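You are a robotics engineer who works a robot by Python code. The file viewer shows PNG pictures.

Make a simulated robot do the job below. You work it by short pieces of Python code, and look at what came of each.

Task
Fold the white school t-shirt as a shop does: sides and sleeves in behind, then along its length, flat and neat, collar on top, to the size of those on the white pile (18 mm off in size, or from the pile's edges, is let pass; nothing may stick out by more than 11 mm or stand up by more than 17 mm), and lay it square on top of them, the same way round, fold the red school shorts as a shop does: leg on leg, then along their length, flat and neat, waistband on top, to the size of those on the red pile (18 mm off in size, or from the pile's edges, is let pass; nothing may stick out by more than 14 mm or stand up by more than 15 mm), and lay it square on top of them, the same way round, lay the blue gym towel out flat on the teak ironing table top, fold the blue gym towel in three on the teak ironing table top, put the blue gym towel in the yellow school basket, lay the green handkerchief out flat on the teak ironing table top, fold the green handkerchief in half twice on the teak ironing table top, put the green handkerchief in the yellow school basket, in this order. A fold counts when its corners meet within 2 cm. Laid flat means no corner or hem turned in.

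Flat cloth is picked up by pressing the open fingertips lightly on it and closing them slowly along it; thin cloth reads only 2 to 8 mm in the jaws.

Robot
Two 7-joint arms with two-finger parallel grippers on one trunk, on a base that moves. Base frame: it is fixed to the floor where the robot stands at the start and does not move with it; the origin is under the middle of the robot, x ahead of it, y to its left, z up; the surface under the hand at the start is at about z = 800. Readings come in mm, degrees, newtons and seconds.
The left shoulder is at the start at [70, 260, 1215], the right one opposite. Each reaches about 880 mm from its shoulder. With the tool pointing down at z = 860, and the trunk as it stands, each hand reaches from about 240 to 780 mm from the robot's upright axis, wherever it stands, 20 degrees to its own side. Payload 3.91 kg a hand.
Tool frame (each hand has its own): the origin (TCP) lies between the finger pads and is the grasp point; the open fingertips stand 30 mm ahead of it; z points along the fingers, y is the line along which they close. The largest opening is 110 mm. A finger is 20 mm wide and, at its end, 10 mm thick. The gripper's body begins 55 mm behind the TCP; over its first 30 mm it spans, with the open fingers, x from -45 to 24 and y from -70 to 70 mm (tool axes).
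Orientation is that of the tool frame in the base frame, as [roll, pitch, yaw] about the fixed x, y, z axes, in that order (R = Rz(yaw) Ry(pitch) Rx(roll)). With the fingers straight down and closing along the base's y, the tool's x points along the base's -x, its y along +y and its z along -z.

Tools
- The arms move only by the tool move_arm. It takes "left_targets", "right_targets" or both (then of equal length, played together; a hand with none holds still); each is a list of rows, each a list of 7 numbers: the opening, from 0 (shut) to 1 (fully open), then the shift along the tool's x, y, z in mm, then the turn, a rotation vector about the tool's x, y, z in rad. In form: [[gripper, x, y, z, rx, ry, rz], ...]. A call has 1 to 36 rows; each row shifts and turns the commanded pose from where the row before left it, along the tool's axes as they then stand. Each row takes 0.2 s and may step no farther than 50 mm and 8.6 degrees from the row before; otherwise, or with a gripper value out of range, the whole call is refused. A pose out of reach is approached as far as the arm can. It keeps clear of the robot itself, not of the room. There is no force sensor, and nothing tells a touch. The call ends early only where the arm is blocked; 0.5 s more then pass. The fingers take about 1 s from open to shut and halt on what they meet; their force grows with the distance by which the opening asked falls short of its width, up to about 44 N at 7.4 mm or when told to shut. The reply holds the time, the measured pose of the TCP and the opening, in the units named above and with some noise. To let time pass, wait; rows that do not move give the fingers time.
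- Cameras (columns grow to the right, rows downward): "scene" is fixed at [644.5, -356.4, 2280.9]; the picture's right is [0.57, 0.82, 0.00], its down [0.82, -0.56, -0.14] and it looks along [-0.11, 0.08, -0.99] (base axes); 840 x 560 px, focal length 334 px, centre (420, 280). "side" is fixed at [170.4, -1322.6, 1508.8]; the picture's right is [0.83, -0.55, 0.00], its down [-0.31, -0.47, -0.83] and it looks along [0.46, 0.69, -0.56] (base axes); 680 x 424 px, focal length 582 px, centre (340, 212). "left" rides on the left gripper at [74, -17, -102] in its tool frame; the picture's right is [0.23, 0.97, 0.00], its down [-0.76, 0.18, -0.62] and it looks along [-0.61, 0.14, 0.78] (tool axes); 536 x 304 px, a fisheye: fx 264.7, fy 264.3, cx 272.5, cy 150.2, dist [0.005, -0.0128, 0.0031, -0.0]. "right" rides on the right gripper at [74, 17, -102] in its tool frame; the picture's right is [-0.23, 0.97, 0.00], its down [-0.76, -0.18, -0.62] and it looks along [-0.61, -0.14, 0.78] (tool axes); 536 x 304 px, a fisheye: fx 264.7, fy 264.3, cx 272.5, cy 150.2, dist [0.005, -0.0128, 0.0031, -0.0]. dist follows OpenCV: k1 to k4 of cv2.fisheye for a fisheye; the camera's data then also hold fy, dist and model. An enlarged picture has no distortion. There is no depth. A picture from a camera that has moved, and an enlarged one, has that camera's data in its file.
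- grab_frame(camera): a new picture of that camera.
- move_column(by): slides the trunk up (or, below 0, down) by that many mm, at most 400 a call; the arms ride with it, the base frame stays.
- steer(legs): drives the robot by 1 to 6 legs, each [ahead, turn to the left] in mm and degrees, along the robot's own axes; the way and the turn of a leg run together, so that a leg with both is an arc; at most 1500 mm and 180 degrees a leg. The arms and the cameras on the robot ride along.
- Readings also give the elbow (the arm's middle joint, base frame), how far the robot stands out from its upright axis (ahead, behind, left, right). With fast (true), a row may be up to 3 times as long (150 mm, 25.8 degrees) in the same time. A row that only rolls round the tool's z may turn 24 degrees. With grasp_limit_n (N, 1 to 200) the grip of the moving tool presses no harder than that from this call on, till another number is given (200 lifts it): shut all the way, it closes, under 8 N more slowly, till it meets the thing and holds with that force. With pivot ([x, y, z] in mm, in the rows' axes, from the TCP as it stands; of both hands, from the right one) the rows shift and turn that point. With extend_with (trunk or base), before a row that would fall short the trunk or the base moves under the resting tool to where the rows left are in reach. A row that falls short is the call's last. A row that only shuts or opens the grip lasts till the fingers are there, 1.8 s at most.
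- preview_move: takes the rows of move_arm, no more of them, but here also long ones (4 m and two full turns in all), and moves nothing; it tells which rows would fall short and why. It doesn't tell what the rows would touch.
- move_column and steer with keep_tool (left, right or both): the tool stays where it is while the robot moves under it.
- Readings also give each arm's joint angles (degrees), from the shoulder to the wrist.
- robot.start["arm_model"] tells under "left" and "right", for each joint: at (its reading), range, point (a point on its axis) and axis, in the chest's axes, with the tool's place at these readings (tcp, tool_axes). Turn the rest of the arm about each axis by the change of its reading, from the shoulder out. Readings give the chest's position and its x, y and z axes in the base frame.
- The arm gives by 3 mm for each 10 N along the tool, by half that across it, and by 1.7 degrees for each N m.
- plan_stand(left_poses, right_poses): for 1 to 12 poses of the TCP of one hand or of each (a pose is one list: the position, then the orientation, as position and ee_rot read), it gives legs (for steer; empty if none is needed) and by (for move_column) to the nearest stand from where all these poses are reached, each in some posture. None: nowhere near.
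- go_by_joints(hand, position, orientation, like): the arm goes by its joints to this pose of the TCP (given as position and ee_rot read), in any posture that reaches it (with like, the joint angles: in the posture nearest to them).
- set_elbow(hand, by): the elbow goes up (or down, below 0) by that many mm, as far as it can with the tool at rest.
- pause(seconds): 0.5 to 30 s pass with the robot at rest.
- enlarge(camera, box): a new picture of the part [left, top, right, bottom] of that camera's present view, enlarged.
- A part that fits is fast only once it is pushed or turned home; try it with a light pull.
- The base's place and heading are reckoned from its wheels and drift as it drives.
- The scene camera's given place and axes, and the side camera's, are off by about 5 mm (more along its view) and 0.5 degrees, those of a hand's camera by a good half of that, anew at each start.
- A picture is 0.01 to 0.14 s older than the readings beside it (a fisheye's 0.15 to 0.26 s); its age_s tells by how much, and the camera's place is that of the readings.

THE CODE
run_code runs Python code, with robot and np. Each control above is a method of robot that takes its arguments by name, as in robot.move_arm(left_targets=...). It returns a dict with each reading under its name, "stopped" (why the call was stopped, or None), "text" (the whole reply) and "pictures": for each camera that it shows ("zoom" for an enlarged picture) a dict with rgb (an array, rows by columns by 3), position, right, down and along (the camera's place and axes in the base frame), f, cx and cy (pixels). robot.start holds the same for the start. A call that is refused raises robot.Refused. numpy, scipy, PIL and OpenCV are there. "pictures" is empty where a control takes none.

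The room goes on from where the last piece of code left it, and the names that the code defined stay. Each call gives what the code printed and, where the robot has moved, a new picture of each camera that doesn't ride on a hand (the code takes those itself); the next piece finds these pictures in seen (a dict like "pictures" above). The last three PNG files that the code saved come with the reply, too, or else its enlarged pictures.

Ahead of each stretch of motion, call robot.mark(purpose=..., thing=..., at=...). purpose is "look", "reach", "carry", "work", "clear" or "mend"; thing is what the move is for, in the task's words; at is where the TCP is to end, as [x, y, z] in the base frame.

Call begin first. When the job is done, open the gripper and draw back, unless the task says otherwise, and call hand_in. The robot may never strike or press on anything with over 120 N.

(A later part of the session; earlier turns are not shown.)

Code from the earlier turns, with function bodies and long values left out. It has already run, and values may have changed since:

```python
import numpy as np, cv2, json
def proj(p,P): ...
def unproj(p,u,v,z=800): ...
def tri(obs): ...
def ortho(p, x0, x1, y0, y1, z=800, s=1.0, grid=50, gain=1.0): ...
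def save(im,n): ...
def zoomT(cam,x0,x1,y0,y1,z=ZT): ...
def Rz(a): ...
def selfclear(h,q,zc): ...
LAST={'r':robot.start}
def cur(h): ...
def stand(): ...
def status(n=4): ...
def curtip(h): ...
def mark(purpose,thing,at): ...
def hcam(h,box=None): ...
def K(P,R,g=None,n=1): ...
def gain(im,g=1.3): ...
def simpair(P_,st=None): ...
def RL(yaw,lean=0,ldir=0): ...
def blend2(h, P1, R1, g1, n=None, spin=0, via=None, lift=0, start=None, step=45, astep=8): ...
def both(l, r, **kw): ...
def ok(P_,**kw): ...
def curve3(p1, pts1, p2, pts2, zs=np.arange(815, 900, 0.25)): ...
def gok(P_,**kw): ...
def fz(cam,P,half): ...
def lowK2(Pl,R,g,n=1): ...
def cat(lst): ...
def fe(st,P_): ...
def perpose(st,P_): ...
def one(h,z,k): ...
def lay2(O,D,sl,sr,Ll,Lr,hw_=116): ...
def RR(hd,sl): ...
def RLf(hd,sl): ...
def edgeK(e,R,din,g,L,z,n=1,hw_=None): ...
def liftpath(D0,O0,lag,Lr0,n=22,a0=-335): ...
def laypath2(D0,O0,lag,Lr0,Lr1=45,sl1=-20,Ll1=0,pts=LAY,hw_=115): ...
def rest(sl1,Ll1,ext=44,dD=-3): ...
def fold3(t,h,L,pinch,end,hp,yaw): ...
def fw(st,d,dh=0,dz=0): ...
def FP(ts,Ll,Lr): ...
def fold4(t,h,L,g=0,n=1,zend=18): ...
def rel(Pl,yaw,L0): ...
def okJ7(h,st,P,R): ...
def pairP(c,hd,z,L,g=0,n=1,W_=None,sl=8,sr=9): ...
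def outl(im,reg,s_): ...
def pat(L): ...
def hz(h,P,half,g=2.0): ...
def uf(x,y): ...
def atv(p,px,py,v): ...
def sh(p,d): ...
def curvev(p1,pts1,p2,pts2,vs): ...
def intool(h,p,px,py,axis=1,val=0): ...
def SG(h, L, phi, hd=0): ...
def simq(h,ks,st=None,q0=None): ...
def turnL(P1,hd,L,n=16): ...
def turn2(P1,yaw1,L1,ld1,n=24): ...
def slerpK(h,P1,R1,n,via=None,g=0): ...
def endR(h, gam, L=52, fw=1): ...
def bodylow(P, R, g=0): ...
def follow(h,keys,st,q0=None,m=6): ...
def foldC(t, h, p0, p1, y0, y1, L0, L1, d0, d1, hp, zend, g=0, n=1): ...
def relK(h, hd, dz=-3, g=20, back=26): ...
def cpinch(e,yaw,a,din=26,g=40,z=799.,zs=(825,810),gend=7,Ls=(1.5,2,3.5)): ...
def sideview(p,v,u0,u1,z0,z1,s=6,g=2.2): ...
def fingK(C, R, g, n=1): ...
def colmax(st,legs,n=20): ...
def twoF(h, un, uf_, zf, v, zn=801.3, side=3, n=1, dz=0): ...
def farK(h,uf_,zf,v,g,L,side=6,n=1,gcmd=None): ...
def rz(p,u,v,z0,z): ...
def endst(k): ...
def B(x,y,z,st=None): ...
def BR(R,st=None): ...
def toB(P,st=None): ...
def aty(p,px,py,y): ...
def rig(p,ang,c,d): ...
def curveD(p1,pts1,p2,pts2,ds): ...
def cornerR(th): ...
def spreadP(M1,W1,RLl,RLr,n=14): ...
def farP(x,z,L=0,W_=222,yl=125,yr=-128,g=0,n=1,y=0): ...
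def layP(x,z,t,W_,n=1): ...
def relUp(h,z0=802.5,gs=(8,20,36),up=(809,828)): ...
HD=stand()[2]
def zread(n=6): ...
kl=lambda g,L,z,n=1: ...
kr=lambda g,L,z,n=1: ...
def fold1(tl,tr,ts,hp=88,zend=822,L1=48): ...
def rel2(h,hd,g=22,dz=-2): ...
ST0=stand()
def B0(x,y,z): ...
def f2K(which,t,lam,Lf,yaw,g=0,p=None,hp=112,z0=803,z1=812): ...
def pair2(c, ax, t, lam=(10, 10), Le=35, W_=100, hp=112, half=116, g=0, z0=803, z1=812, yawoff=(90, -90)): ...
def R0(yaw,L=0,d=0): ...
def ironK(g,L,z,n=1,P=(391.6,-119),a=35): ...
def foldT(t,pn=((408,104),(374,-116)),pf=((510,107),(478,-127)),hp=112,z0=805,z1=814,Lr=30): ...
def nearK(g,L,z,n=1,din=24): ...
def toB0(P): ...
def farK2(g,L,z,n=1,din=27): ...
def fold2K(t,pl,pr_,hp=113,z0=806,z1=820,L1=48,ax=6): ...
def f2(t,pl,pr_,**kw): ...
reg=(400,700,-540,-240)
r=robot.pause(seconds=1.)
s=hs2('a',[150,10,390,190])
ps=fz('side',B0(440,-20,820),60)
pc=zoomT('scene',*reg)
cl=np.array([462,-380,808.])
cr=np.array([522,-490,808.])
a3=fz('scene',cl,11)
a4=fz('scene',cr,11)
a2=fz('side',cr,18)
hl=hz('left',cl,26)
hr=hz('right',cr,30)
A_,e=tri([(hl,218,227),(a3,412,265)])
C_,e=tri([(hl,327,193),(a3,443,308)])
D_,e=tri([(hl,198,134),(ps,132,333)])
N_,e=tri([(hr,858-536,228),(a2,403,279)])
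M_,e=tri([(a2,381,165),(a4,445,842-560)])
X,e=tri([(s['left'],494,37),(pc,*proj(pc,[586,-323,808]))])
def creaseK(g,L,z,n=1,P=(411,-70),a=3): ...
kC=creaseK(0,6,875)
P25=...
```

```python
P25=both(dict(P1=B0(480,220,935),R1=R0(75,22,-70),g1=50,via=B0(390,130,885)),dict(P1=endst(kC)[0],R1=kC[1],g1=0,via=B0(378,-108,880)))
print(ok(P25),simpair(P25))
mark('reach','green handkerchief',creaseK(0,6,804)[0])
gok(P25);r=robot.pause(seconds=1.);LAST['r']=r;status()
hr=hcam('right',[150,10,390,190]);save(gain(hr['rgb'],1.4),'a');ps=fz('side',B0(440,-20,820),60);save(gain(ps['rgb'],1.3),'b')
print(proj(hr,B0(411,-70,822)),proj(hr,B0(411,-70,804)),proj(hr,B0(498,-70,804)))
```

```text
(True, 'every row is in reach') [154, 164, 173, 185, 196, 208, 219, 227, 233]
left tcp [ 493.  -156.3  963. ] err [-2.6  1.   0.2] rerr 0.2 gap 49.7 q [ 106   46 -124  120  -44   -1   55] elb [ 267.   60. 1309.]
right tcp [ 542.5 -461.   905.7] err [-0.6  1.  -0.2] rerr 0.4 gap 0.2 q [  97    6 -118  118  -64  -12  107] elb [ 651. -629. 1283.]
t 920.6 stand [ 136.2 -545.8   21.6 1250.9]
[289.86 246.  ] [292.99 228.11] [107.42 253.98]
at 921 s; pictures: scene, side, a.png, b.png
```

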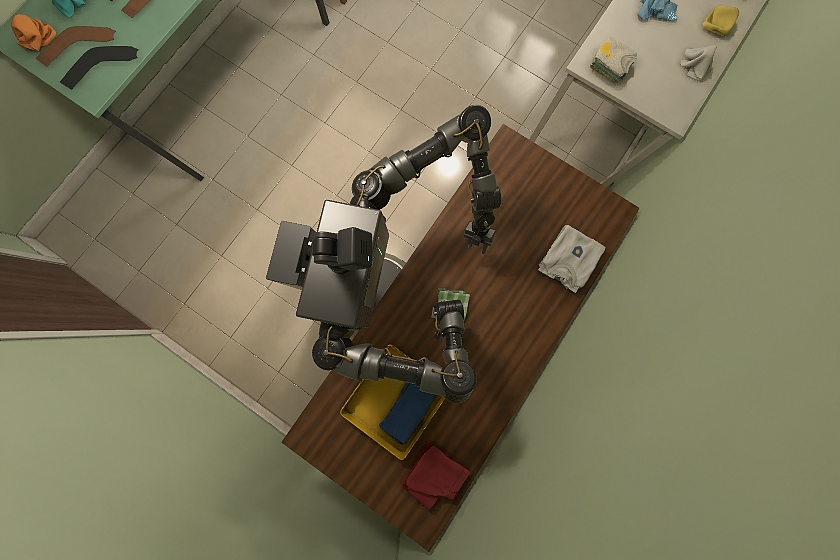

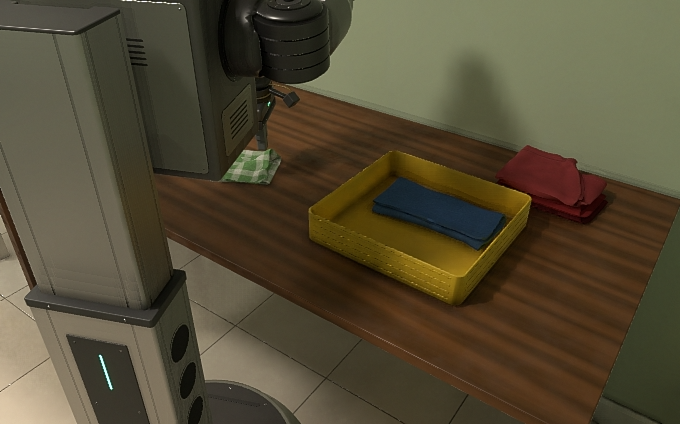

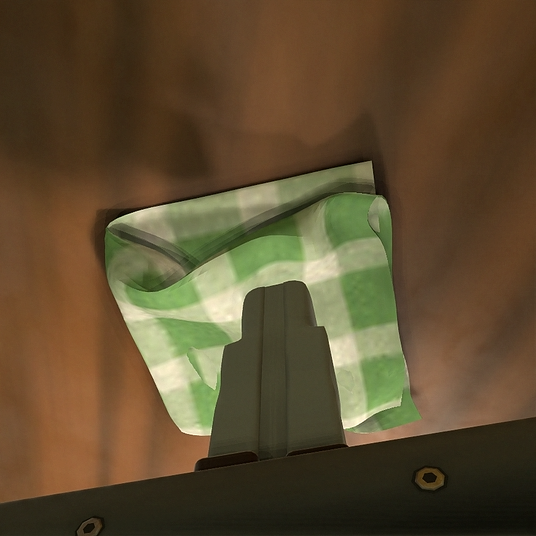

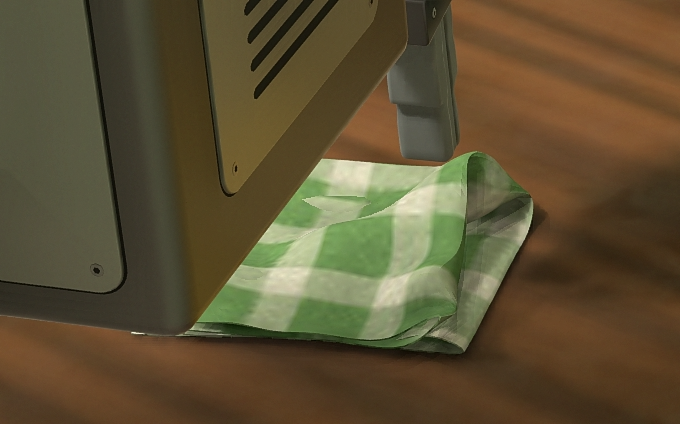

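```python
PC=(409,-66)
P26={'right':[creaseK(0,6,835,1,PC),creaseK(0,6,812,1,PC),creaseK(0,6,801.5,2,PC),creaseK(25,6,801.5,2,PC),creaseK(55,4.5,801.5,3,PC)]}
mark('work','green handkerchief',creaseK(88,2,801.5,1,PC)[0])
gok(P26);status()
hr=hcam('right',[130,0,410,200]);save(gain(hr['rgb'],1.4),'a');ps=fz('side',B0(440,-20,820),60);save(gain(ps['rgb'],1.3),'b')
```

```text
left tcp [ 492.8 -158.   963.2] err [-2.8 -0.7  0.4] rerr 0.2 gap 49.7 q [ 106   46 -124  120  -44   -1   55] elb [ 269.   60. 1308.]
right tcp [ 564.  -446.7  835. ] err [-1.3  0.5  0.7] rerr 0.2 gap 54.8 q [  89    4 -122  105  -59  -13   95] elb [ 648. -624. 1222.]
t 923.0 stand [ 137.3 -546.    21.6 1248. ]
at 923 s; pictures: scene, side, a.png, b.png
```

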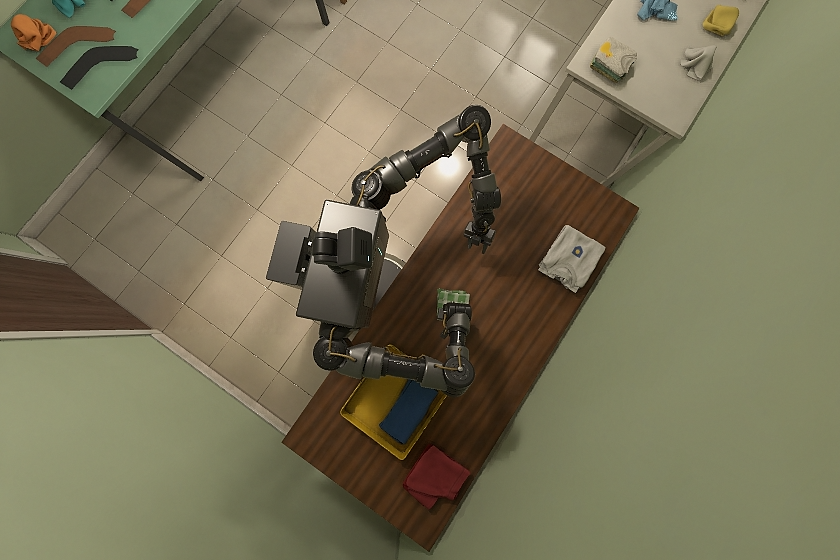

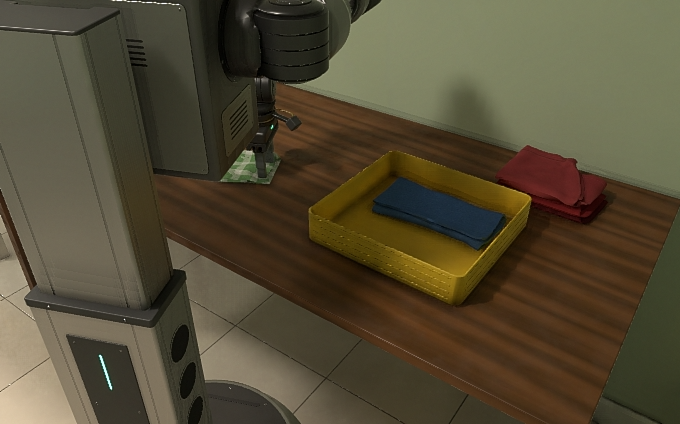

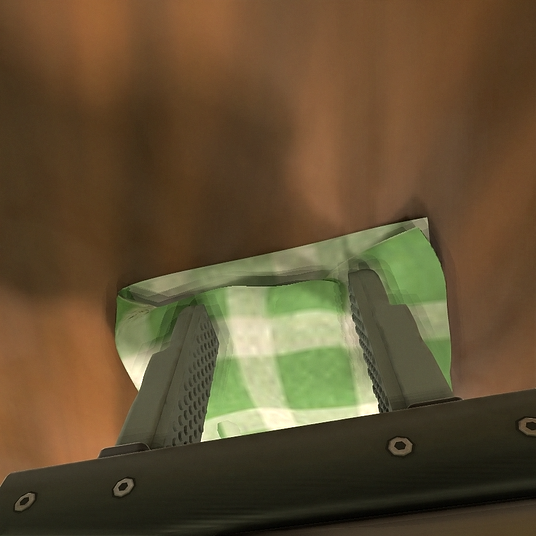

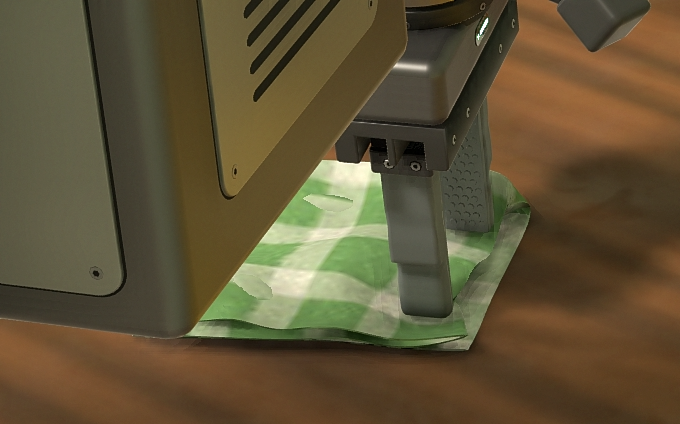

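```python
P27={'right':[creaseK(76,3,801.2,2,PC),creaseK(78,.8,801.2,2,PC),creaseK(78,.8,801.2,1,PC),creaseK(78,.8,812,1,PC),creaseK(74,0,845,1,PC)]}
gok(P27);status()
hr=hcam('right',[130,0,410,200]);save(gain(hr['rgb'],1.4),'a');ps=fz('side',B0(440,-20,820),60);save(gain(ps['rgb'],1.3),'b')
bz=zoomT('scene',380,760,-1070,-660);save(ortho(bz,380,760,-1070,-660,815,2,50,1.3),'c')
```

```text
left tcp [ 492.8 -158.   963.4] err [-2.8 -0.7  0.6] rerr 0.2 gap 49.7 q [ 106   46 -124  120  -43   -1   55] elb [ 268.   60. 1309.]
right tcp [ 576.3 -443.7  874.5] err [ 0.1 -1.4 -0.5] rerr 0.1 gap 73.8 q [  94    5 -120  104  -60   -3   94] elb [ 653. -630. 1257.]
t 925.3 stand [ 137.4 -546.1   21.6 1247.6]
at 925 s; pictures: scene, side, a.png, b.png, c.png
```

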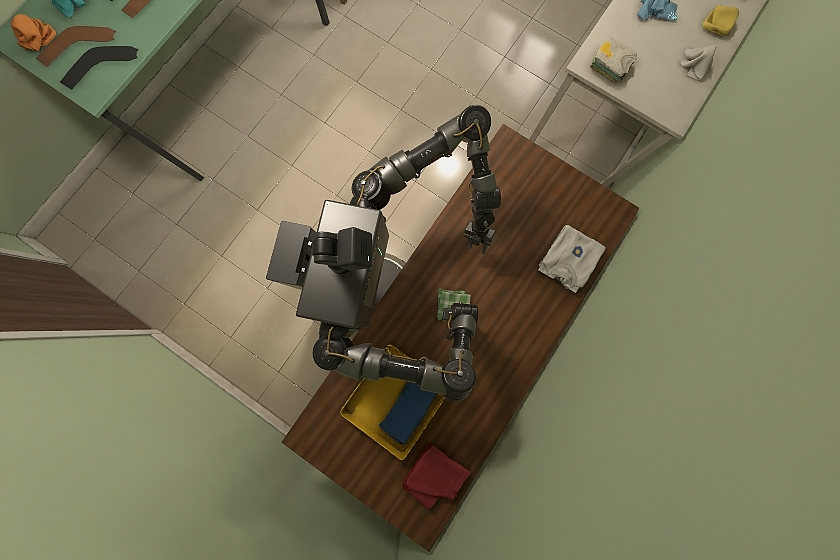

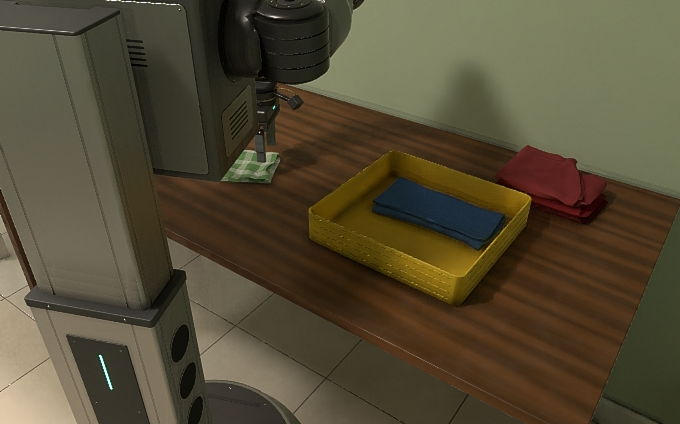

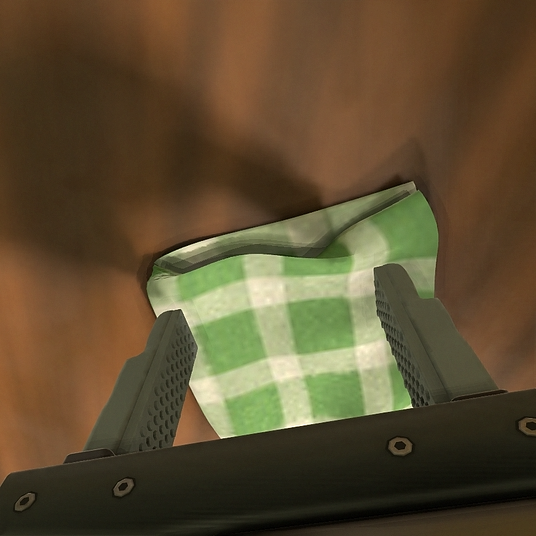

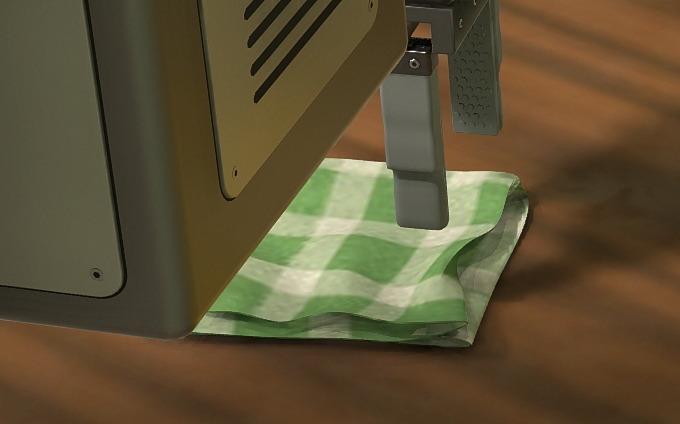

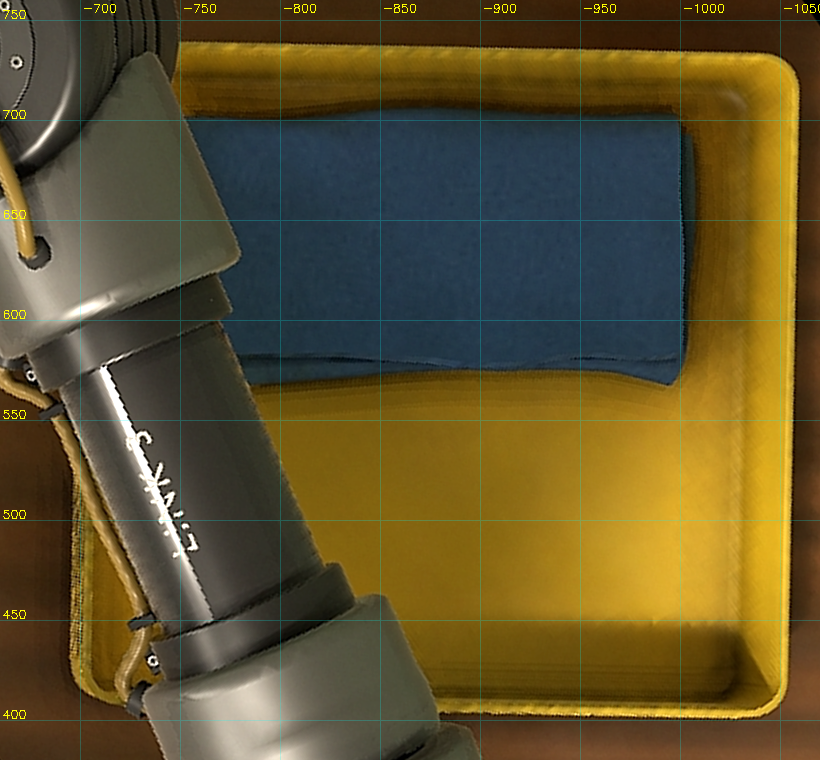

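```python
a3=fz('scene',np.array([480,-400,808.]),16);save(gain(a3['rgb'],1.4),'c')
aP=93;eP=B0(430,-92,0)[:2]
def pickK(g,L,z,n=1,din=35): return edgeK(eP,R0(aP-90),din,g,L,z,n,aP+HD)
pP=B0(428,-58,0)
def carryK(P,yaw,L,g=0,n=1): return K(P,RL(yaw,L,yaw+90),g,n)
y0=3+HD
lift=[carryK(pP+[0,0,812],y0,6),carryK(pP+[0,2,840],y0,16),carryK(pP+[0,0,885],y0,26),carryK(pP+[-3,-15,935],y0-2,33),carryK(pP+[-10,-60,985],y0-5,38),carryK((530,-590,1008),y0-12,40),carryK((505,-690,1008),3,40),carryK((495,-750,1000),-1,40)]
lay=[carryK((494,-765,960),-1,40),carryK((494,-775,920),-1,40),carryK((494,-800,880),-1,38),carryK((494,-830,845),-1,36),carryK((494,-852,824),-1,35),carryK((494,-862,816),-1,35)]
ks=[pickK(50,2,835),pickK(50,2,799),pickK(0,4,799)]+lift+lay
print(pP)
for dth in(0,-25,-45):
    st=(ST0[0],ST0[1],ST0[2]+dth,1248);o=simq('right',ks if dth==0 else ks[8:],st)
    print(dth,[(int(a[0]),round(min(selfclear('right',np.radians(a[1]),1248)))) for a in o]);print([a[1] for a in o[-7::2]])
print(ok({'right':ks}))
```

```text
[ 557.24 -443.26    0.  ]
0 [(1, 119), (1, 80), (1, 80), (1, 93), (1, 120), (1, 153), (1, 199), (1, 213), (0, 176), (0, 188), (0, 192), (0, 184), (1, 172), (1, 135), (1, 101), (1, 82), (1, 76)]
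[[-4, 120, -49, 144, 0, 12, -37], [-7, 109, -55, 141, 0, 1, -48], [-10, 102, -60, 129, 0, 4, -56], [-12, 100, -62, 123, 2, 8, -59]]
-25 [(1, 228), (1, 201), (1, 201), (1, 201), (1, 168), (1, 137), (1, 98), (1, 86), (1, 74)]
[[106, 61, -117, 136, -37, 9, -18], [94, 62, -122, 129, -32, 5, -32], [87, 64, -126, 119, -30, 6, -45], [85, 65, -128, 114, -28, 9, -51]]
-45 [(1, 221), (1, 235), (1, 247), (1, 210), (1, 174), (1, 134), (1, 102), (1, 84), (1, 78)]
[[103, 32, -115, 118, -32, 19, -21], [95, 32, -120, 112, -29, 17, -32], [90, 33, -126, 103, -29, 17, -42], [88, 34, -128, 98, -28, 20, -47]]
(False, 'right hand would fall short: row 6, 7, 8, 9 (row 6: joint 4 at its end (1 is at the shoulder); short by 121.0 mm and 10.0 degrees; another posture of the arm reaches the last pose; with extend_with the robot looks for a place from which the rows are in reach)')
at 925 s; pictures: scene, side, c.png
```

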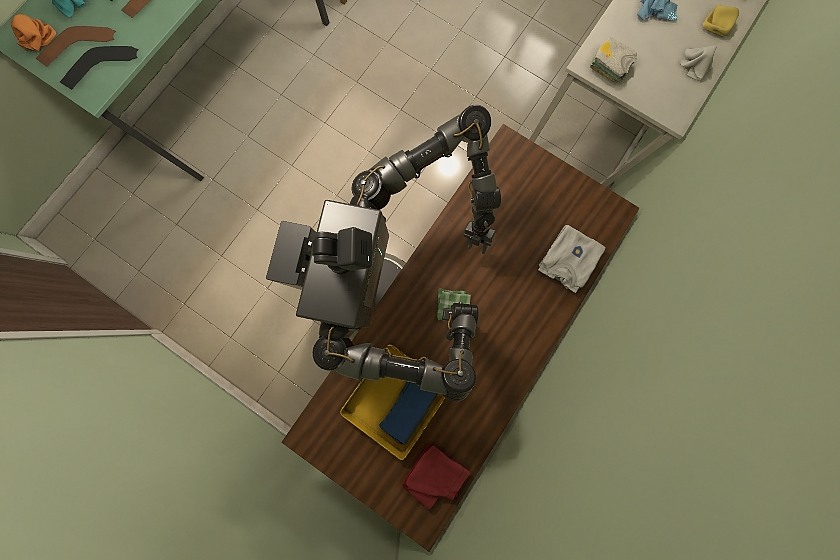

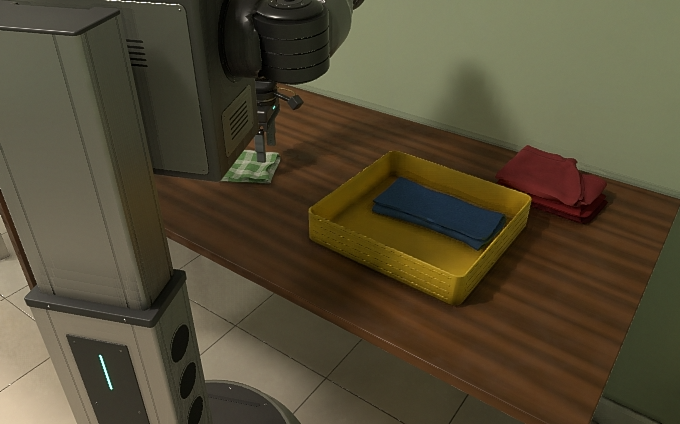

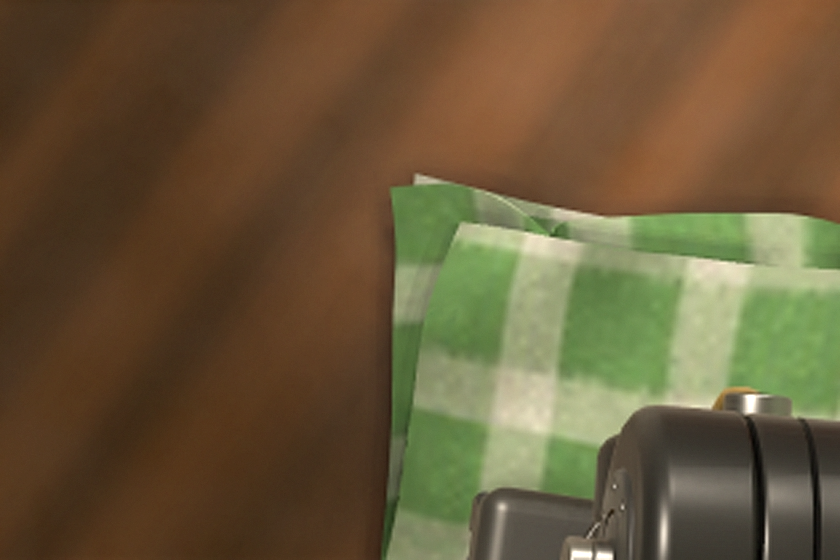

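```python
print(a3['f'])
pts={n:toB0(unproj(a3,*p,z)) for n,p,z in(('A',(390,187),806),('D',(415,175),799),('C',(461,223),806))}
print({n:v.round(1) for n,v in pts.items()},[(a+b,round(np.linalg.norm((pts[a]-pts[b])[:2]),1)) for a,b in(('A','C'),('C','D'),('A','D'))])
print(colmax(stand(),[[0,-45]]),colmax(stand(),[[0,-50]]))
```

```text
5340.8
{'A': array([356.2,  36.8, 806. ]), 'D': array([362.6,  42.5, 799. ]), 'C': array([377.6,  31.3, 806. ])} [('AC', np.float64(22.1)), ('CD', np.float64(18.7)), ('AD', np.float64(8.5))]
134 145
at 925 s; pictures: none, as the robot has not moved
```

```python
aC=-30;eC=B0(377.6,31.3,0)[:2]
def cK(g,L,z,n=1,din=24): return edgeK(eC,R0(aC+90),din,g,L,z,n,aC+HD)
kN=cK(38,1,836)
P28=both(dict(P1=endst(kN)[0],R1=kN[1],g1=38,via=B0(400,90,890)),dict(P1=B0(432,-165,860),R1=R0(-30,20,80),g1=50))
print(ok(P28),simpair(P28))
mark('mend','green handkerchief',cK(38,1,804)[0])
gok(P28);status()
hl=hcam('left',[190,30,360,190]);save(gain(hl['rgb'],1.5),'a');ps=fz('side',B0(420,-20,810),50);save(gain(ps['rgb'],1.3),'b')
pc=zoomT('scene',*reg);save(ortho(pc,*reg,808,2.8,20,1.3),'c')
```

```text
(True, 'every row is in reach') [204, 187, 163, 140, 121, 106, 96, 90, 87]
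left tcp [ 479.8 -381.2  865. ] err [-2.1 -1.8 -1.5] rerr 0.4 gap 37.9 q [  94   -3 -124  112  -56   -9   81] elb [ 475. -183. 1262.]
right tcp [ 600.9 -549.6  886.8] err [-1.6  1.6 -1.4] rerr 0.4 gap 50.2 q [  94   37 -125  121  -39  -12   15] elb [ 668. -835. 1257.]
t 928.2 stand [ 137.  -545.9   21.6 1251.3]
at 928 s; pictures: scene, side, a.png, b.png, c.png
```

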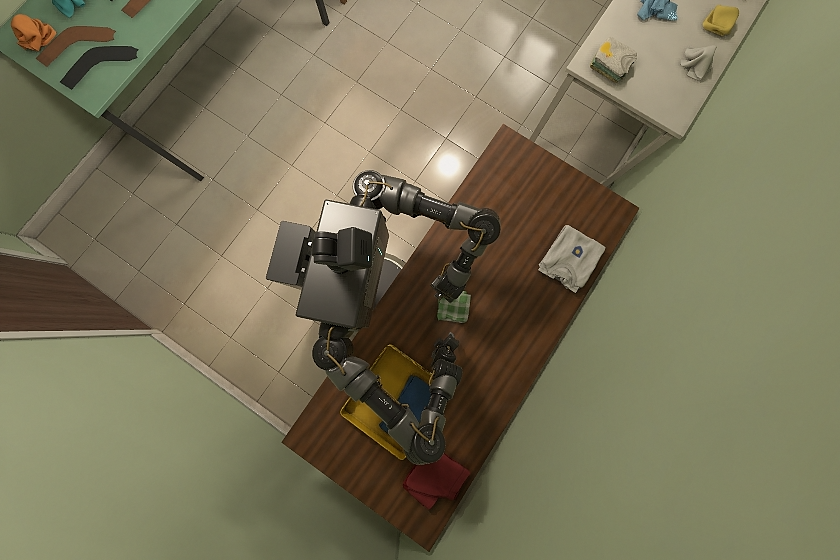

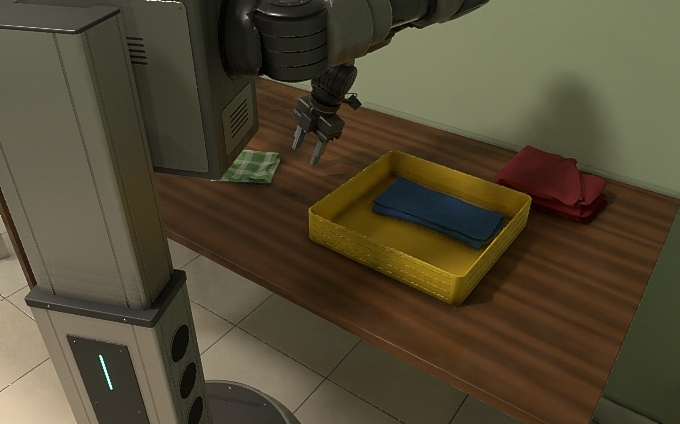

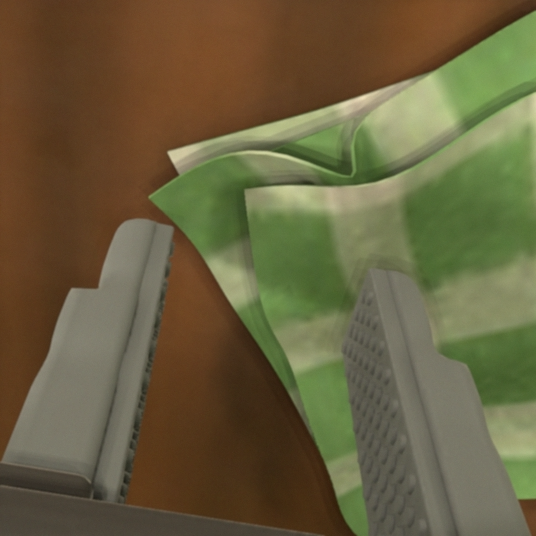

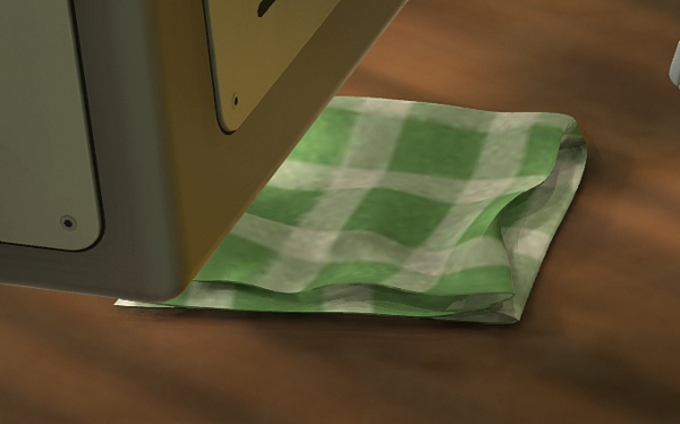

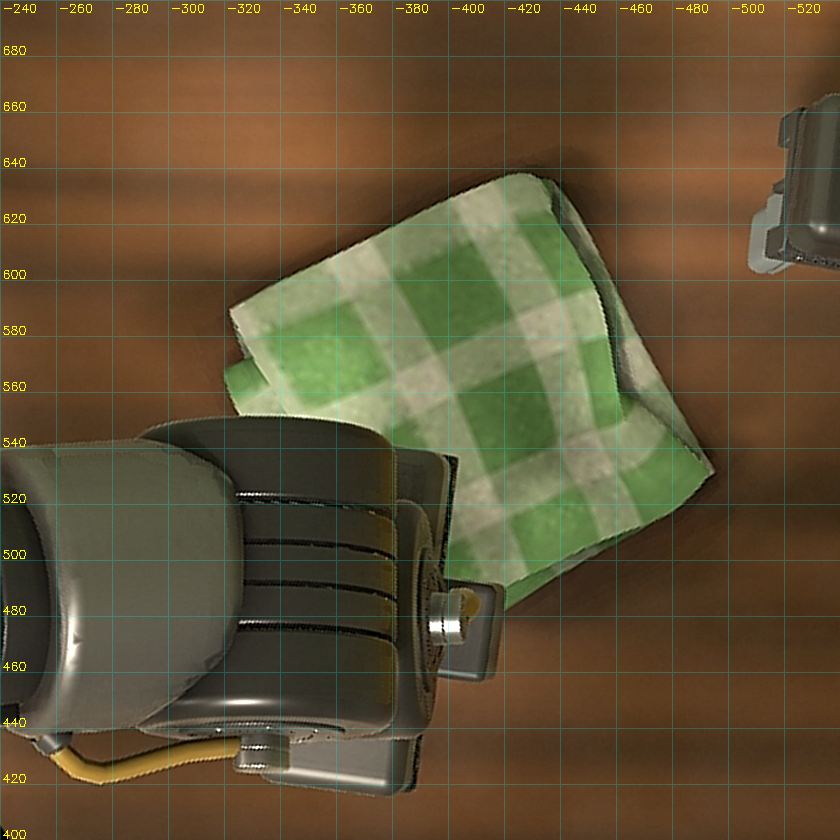

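```python
Dh=unproj(hl,167,152,801);Ds=unproj(a3,415,175,801);off=Dh-Ds;print('D',toB0(Dh).round(1),'off',off.round(1))
a3s=sh(a3,off)
for n,p,q in(('A',(149,196),(390,187)),('C',(245,189),(461,223)),('C hem',(268,322),(415,350)),('C left',(330,186),(527,232))):
    X,e=tri([(hl,*p),(a3s,*q)]);print(n,toB0(X).round(1),np.round(e,1))
print(curve3(a3s,[(400,186),(430,184),(460,185),(490,193),(520,207),(545,228)],hl,[(149,196),(190,175),(225,156),(260,152),(300,162),(335,173),(353,177)],np.arange(799,825,.25))[:,2:])
print(curve3(a3s,[(390,200),(393,230),(394,270),(393,320),(392,380)],hl,[(149,196),(185,230),(215,285),(255,350),(295,420),(315,455)],np.arange(799,825,.25))[:,2:])
print(curve3(a3s,[(455,235),(440,275),(425,320),(412,380),(405,440)],hl,[(245,189),(248,230),(255,275),(262,310),(285,355),(300,410),(315,455)],np.arange(799,825,.25))[:,2:])
hz2=hcam('left',[225,55,305,125]);save(gain(hz2['rgb'],1.6),'a')
```

```text
D [364.3  50.7 801. ] off [-1.5  8.5  0. ]
A [358.1  45.  807.9] [0.2 0.2]
C [379.2  39.7 807.4] [0.1 0.1]
C hem [373.8   2.7 805.1] [0.5 0.5]
C left [397.3  39.8 819. ] [0.3 0.3]
[[809.2   0.2]
 [811.5   0.1]
 [811.5   0. ]
 [813.    0.3]
 [819.2   0.3]
 [821.    0.2]]
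[[805.8   0.2]
 [803.8   0. ]
 [806.8   0.1]
 [808.8   0. ]
 [811.    0. ]]
[[811.5   0. ]
 [817.5   0. ]
 [815.    0.1]
 [808.2   0.1]
 [822.8   0.1]]
at 928 s; pictures: a.png
```

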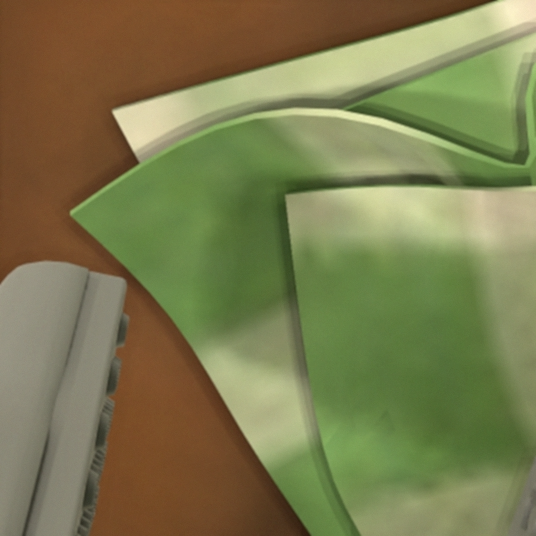

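```python
def stripK(g,L,z,hd,n=1,P=(376,42)): return lowK2(B0(*P,z+10*np.sin(np.radians(max(L,0)))),R0(hd+90,max(L,.01),hd),g,n)
kN=stripK(58,0,838,16)
l_=blend2('left',endst(kN)[0],kN[1],58)
print(ok({'left':l_}),simpair({'left':l_,'right':[K(curtip('right'),cur('right')[1],50)]*len(l_)}))
mark('mend','green handkerchief',stripK(58,0,803,16)[0])
gok({'left':l_});status()
hl2=hcam('left',[170,10,410,190]);save(gain(hl2['rgb'],1.5),'a')
def orthoB(p,x0,x1,y0,y1,z,s_=5,g=1.5,grid=10):
    import cv2
    xs=np.arange(x1,x0,-1/s_);ys=np.arange(y1,y0,-1/s_);X,Y=np.meshgrid(xs,ys,indexing='ij')
    P=np.stack([X,Y,np.zeros_like(X)],-1)@Rz(ST0[2]).T+[ST0[0],ST0[1],z];uv=proj(p,P).astype(np.float32)
    im=gain(cv2.remap(np.ascontiguousarray(p['rgb']),uv[...,0],uv[...,1],cv2.INTER_CUBIC),g);ov=im.copy()
    for x in range(int(np.ceil(x0/grid)*grid),x1,grid): cv2.line(ov,(0,int((x1-x)*s_)),(im.shape[1],int((x1-x)*s_)),(0,255,255),1)
    for y in range(int(np.ceil(y0/grid)*grid),y1,grid): cv2.line(ov,(int((y1-y)*s_),0),(int((y1-y)*s_),im.shape[0]),(0,255,255),1)
    im=(im*.8+ov*.2).astype(np.uint8)
    for x in range(int(np.ceil(x0/20)*20),x1,20): cv2.putText(im,str(x),(2,int((x1-x)*s_)-2),0,.4,(255,255,0),1)
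    for y in range(int(np.ceil(y0/20)*20),y1,20): cv2.putText(im,str(y),(int((y1-y)*s_)+2,12),0,.4,(255,255,0),1)
    return im
save(orthoB(hl2,340,520,-10,100,804),'b')
```

```text
(True, 'every row is in reach') [92, 99, 106, 115, 123, 125, 126]
left tcp [ 494.  -353.   868.1] err [-1.  -1.3  0.1] rerr 0.5 gap 58.0 q [  92    2 -120  110  -61   -8  120] elb [ 464. -151. 1250.]
right tcp [ 600.7 -549.5  886.8] err [-1.8  1.8 -1.4] rerr 0.4 gap 50.2 q [  94   37 -125  121  -39  -12   15] elb [ 668. -835. 1257.]
t 930.0 stand [ 136.9 -545.8   21.6 1251.1]
at 930 s; pictures: scene, side, a.png, b.png
```

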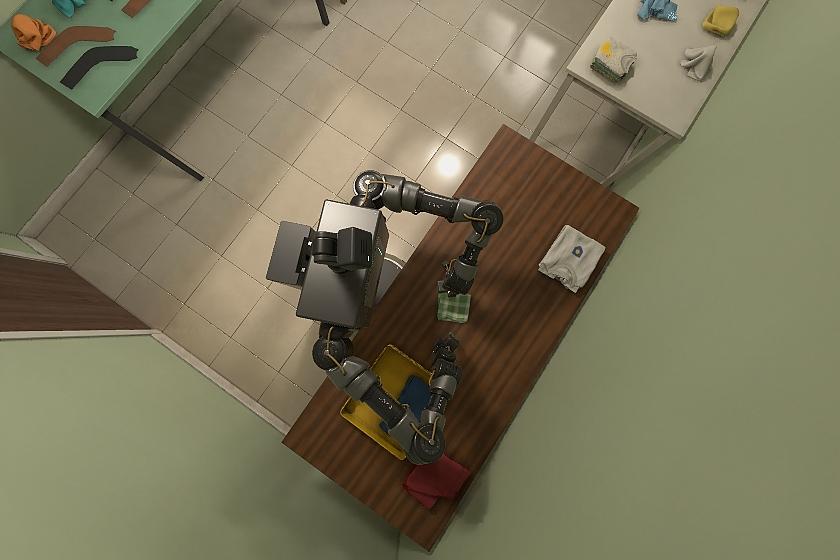

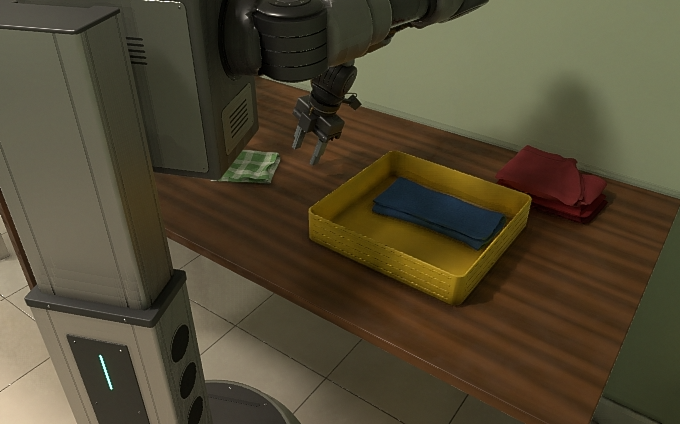

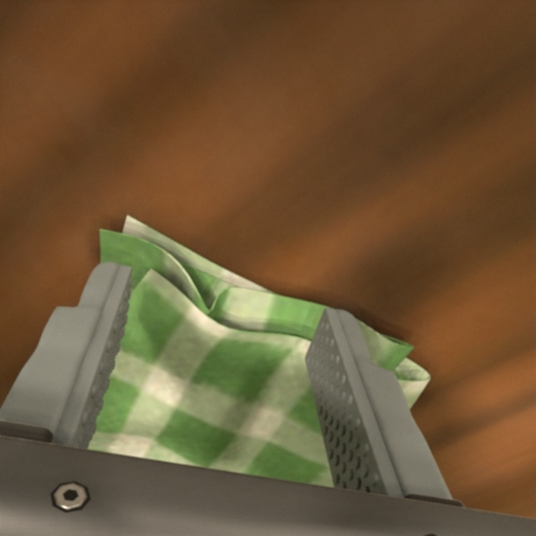

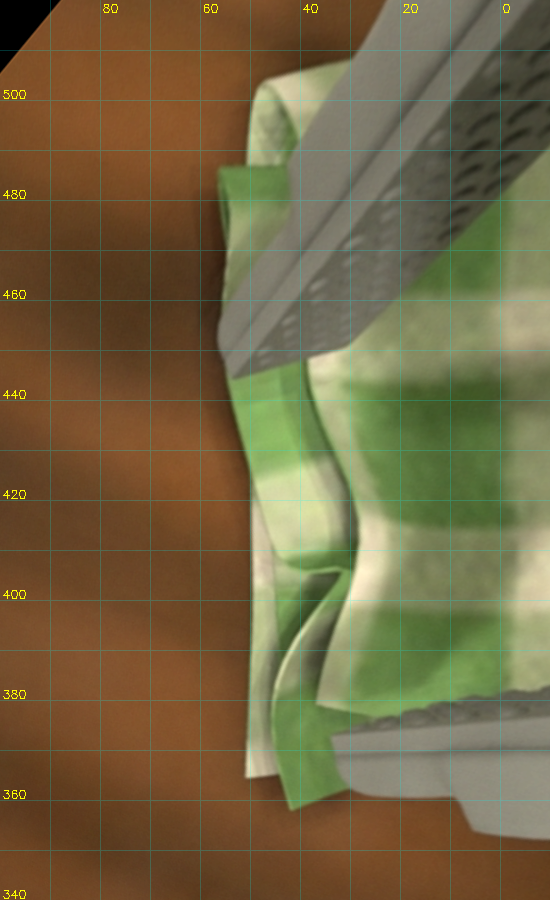

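```python
PS=(375,42)
P29={'left':[stripK(78,.15,818,10.5,1,PS),stripK(78,.15,806,10.5,1,PS),stripK(78,.15,799.8,10.5,2,PS),stripK(88,.15,799.8,9.4,3,PS)]}
gok(P29);status()
hl2=hcam('left',[150,20,410,190]);save(gain(hl2['rgb'],1.5),'a');save(orthoB(hl2,340,520,-10,100,804),'b')
```

```text
left tcp [ 508.4 -349.5  833.6] err [-0.4 -2.3  3.7] rerr 0.5 gap 87.5 q [  90    1 -124  103  -57   -8  109] elb [ 466. -158. 1228.]
right tcp [ 600.4 -549.7  886.9] err [-2.1  1.6 -1.3] rerr 0.4 gap 50.2 q [  95   37 -125  121  -40  -12   16] elb [ 671. -835. 1256.]
t 932.0 stand [ 136.9 -547.6   21.6 1245.6]
at 932 s; pictures: scene, side, a.png, b.png
```

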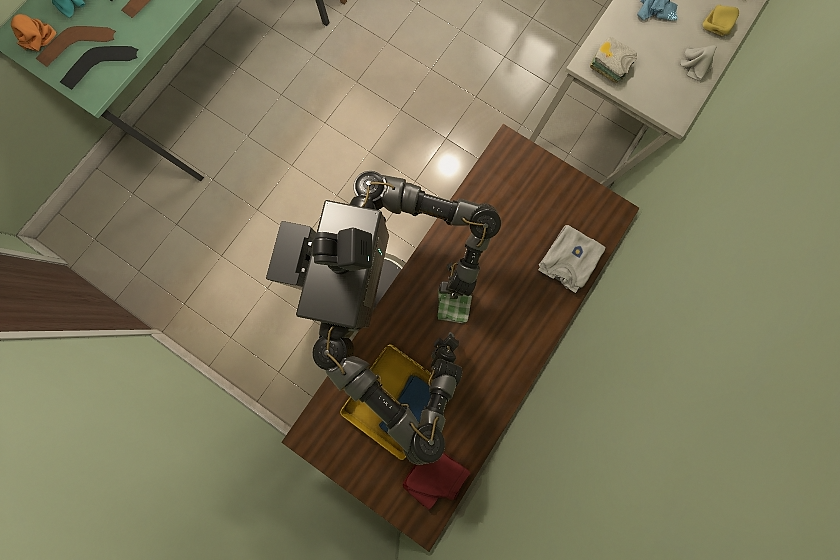

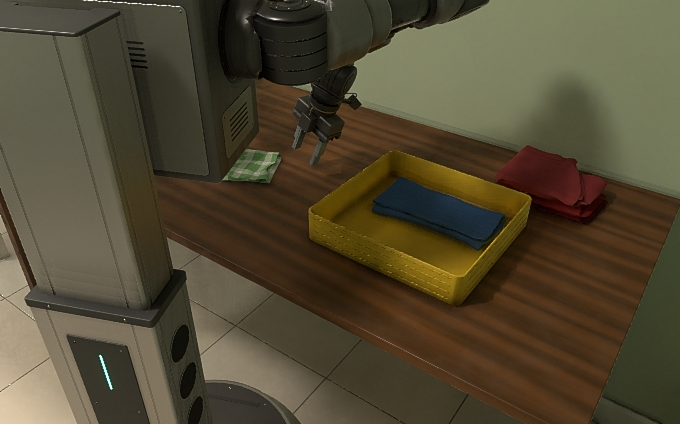

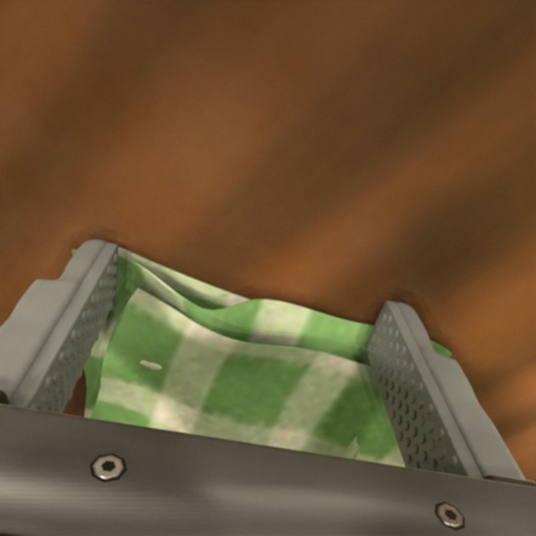

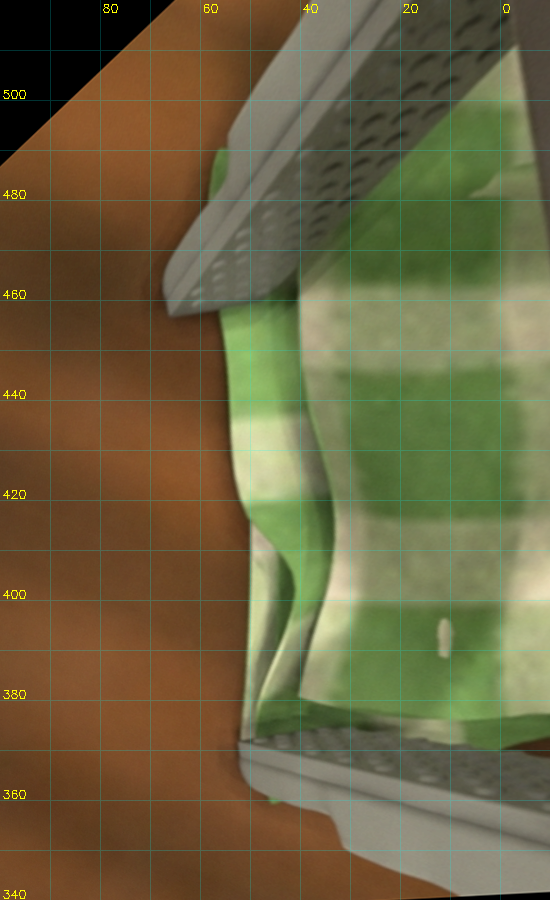

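```python
P30={'left':[stripK(96,.15,799.8,8.6,3,PS)]}
gok(P30);status()
hl2=hcam('left',[150,20,410,190]);save(gain(hl2['rgb'],1.5),'a');save(orthoB(hl2,340,520,-10,100,804),'b')
pc=zoomT('scene',*reg);save(ortho(pc,*reg,808,2.8,20,1.3),'c')
```

```text
left tcp [ 511.5 -348.2  831.8] err [-1.  -2.5  1.8] rerr 0.3 gap 95.9 q [  90    1 -124  102  -57   -7  108] elb [ 464. -155. 1227.]
right tcp [ 600.5 -549.6  887. ] err [-2.   1.7 -1.2] rerr 0.4 gap 50.2 q [  95   37 -125  121  -40  -12   16] elb [ 671. -835. 1256.]
t 932.8 stand [ 136.8 -547.5   21.6 1245.6]
at 933 s; pictures: scene, side, a.png, b.png, c.png
```

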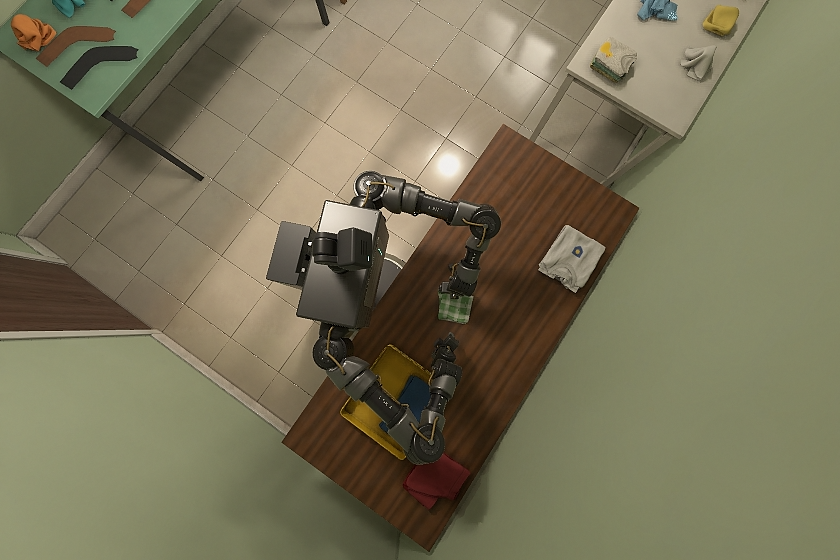

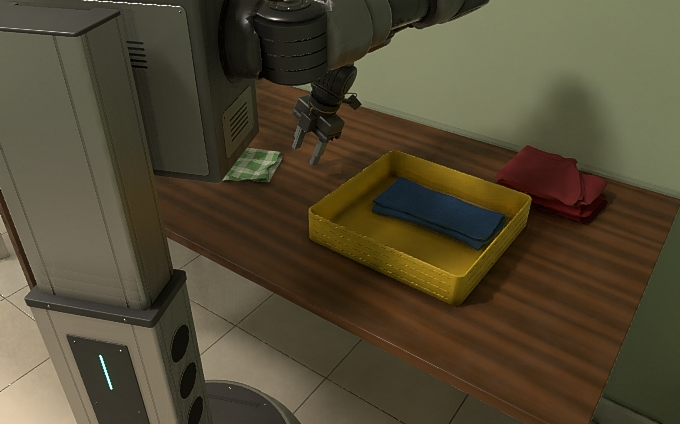

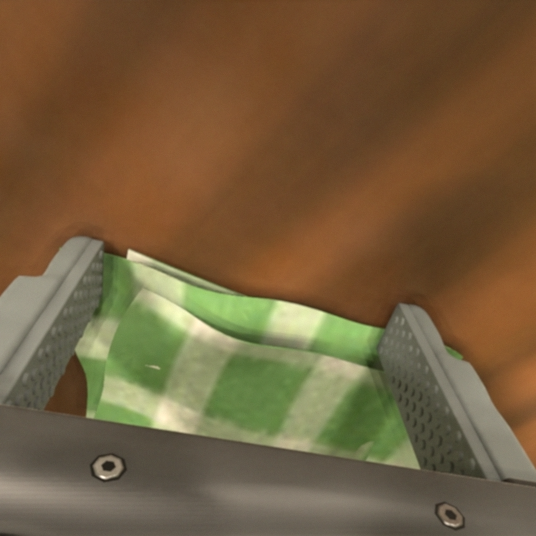

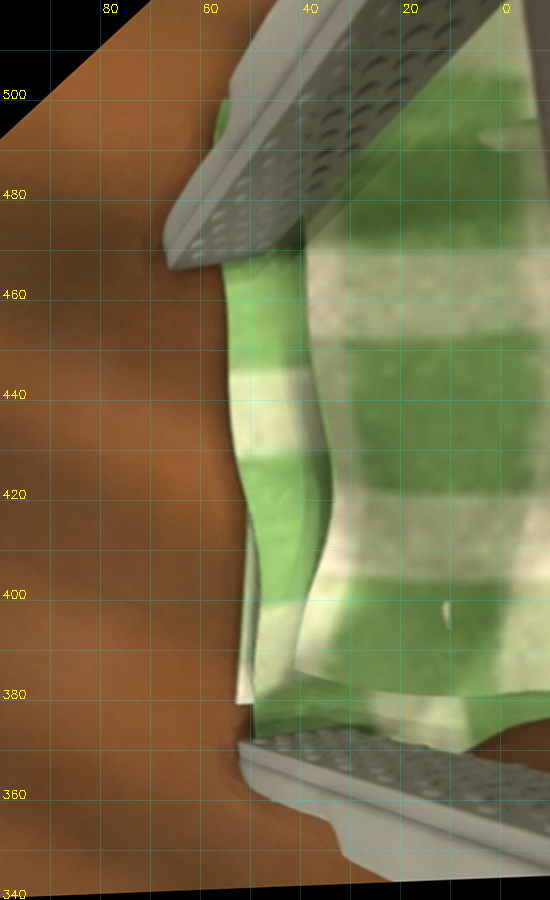

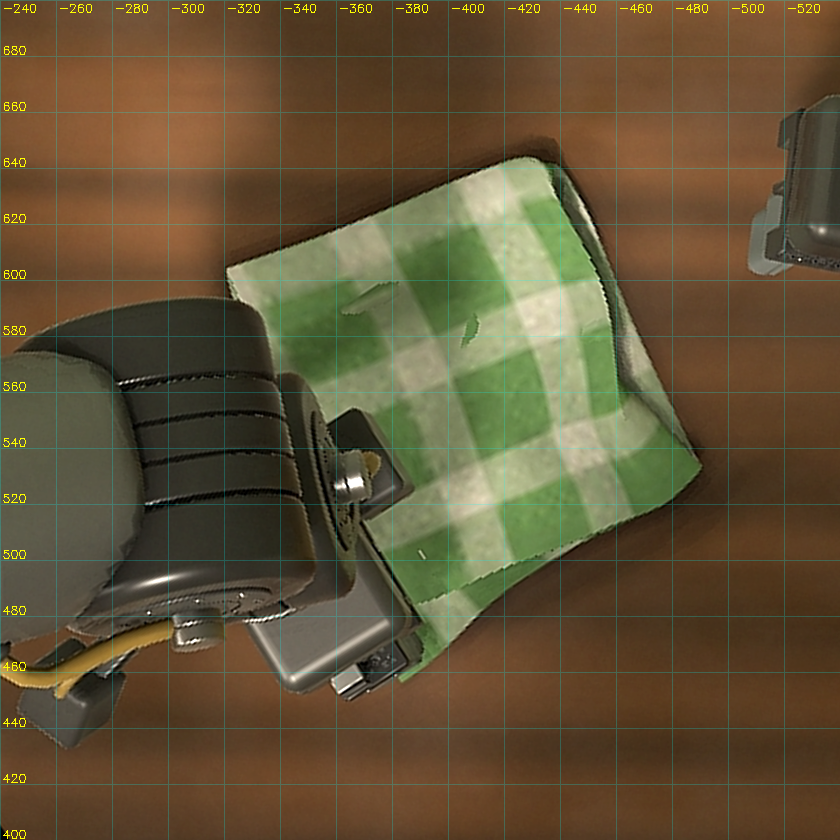

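```python
PFar=np.array(PS)+96*np.array([np.cos(np.radians(8.6)),np.sin(np.radians(8.6))])
def farfix(g,L,z,hd=8.6,n=1): return stripK(g,L,z,hd,n,PFar-g*np.array([np.cos(np.radians(hd)),np.sin(np.radians(hd))]))
P31={'left':[farfix(96,.9,799.),farfix(87,.8,799.2,n=3),farfix(77,.4,799.8,n=3)]}
mark('mend','green handkerchief',P31['left'][-1][0])
gok(P31);status()
hl2=hcam('left',[150,20,410,190]);save(gain(hl2['rgb'],1.5),'a');save(orthoB(hl2,340,520,-10,100,804),'b')
pc=zoomT('scene',*reg);save(ortho(pc,*reg,808,2.8,20,1.3),'c')
```

```text
left tcp [ 519.9 -344.2  832. ] err [-0.7 -3.2  1.9] rerr 0.4 gap 76.6 q [  90    1 -124  101  -57   -6  106] elb [ 466. -157. 1228.]
right tcp [ 600.3 -549.7  887. ] err [-2.2  1.6 -1.2] rerr 0.4 gap 50.2 q [  95   37 -125  121  -40  -12   16] elb [ 671. -835. 1256.]
t 934.6 stand [ 136.8 -547.5   21.6 1245.6]
at 935 s; pictures: scene, side, a.png, b.png, c.png
```

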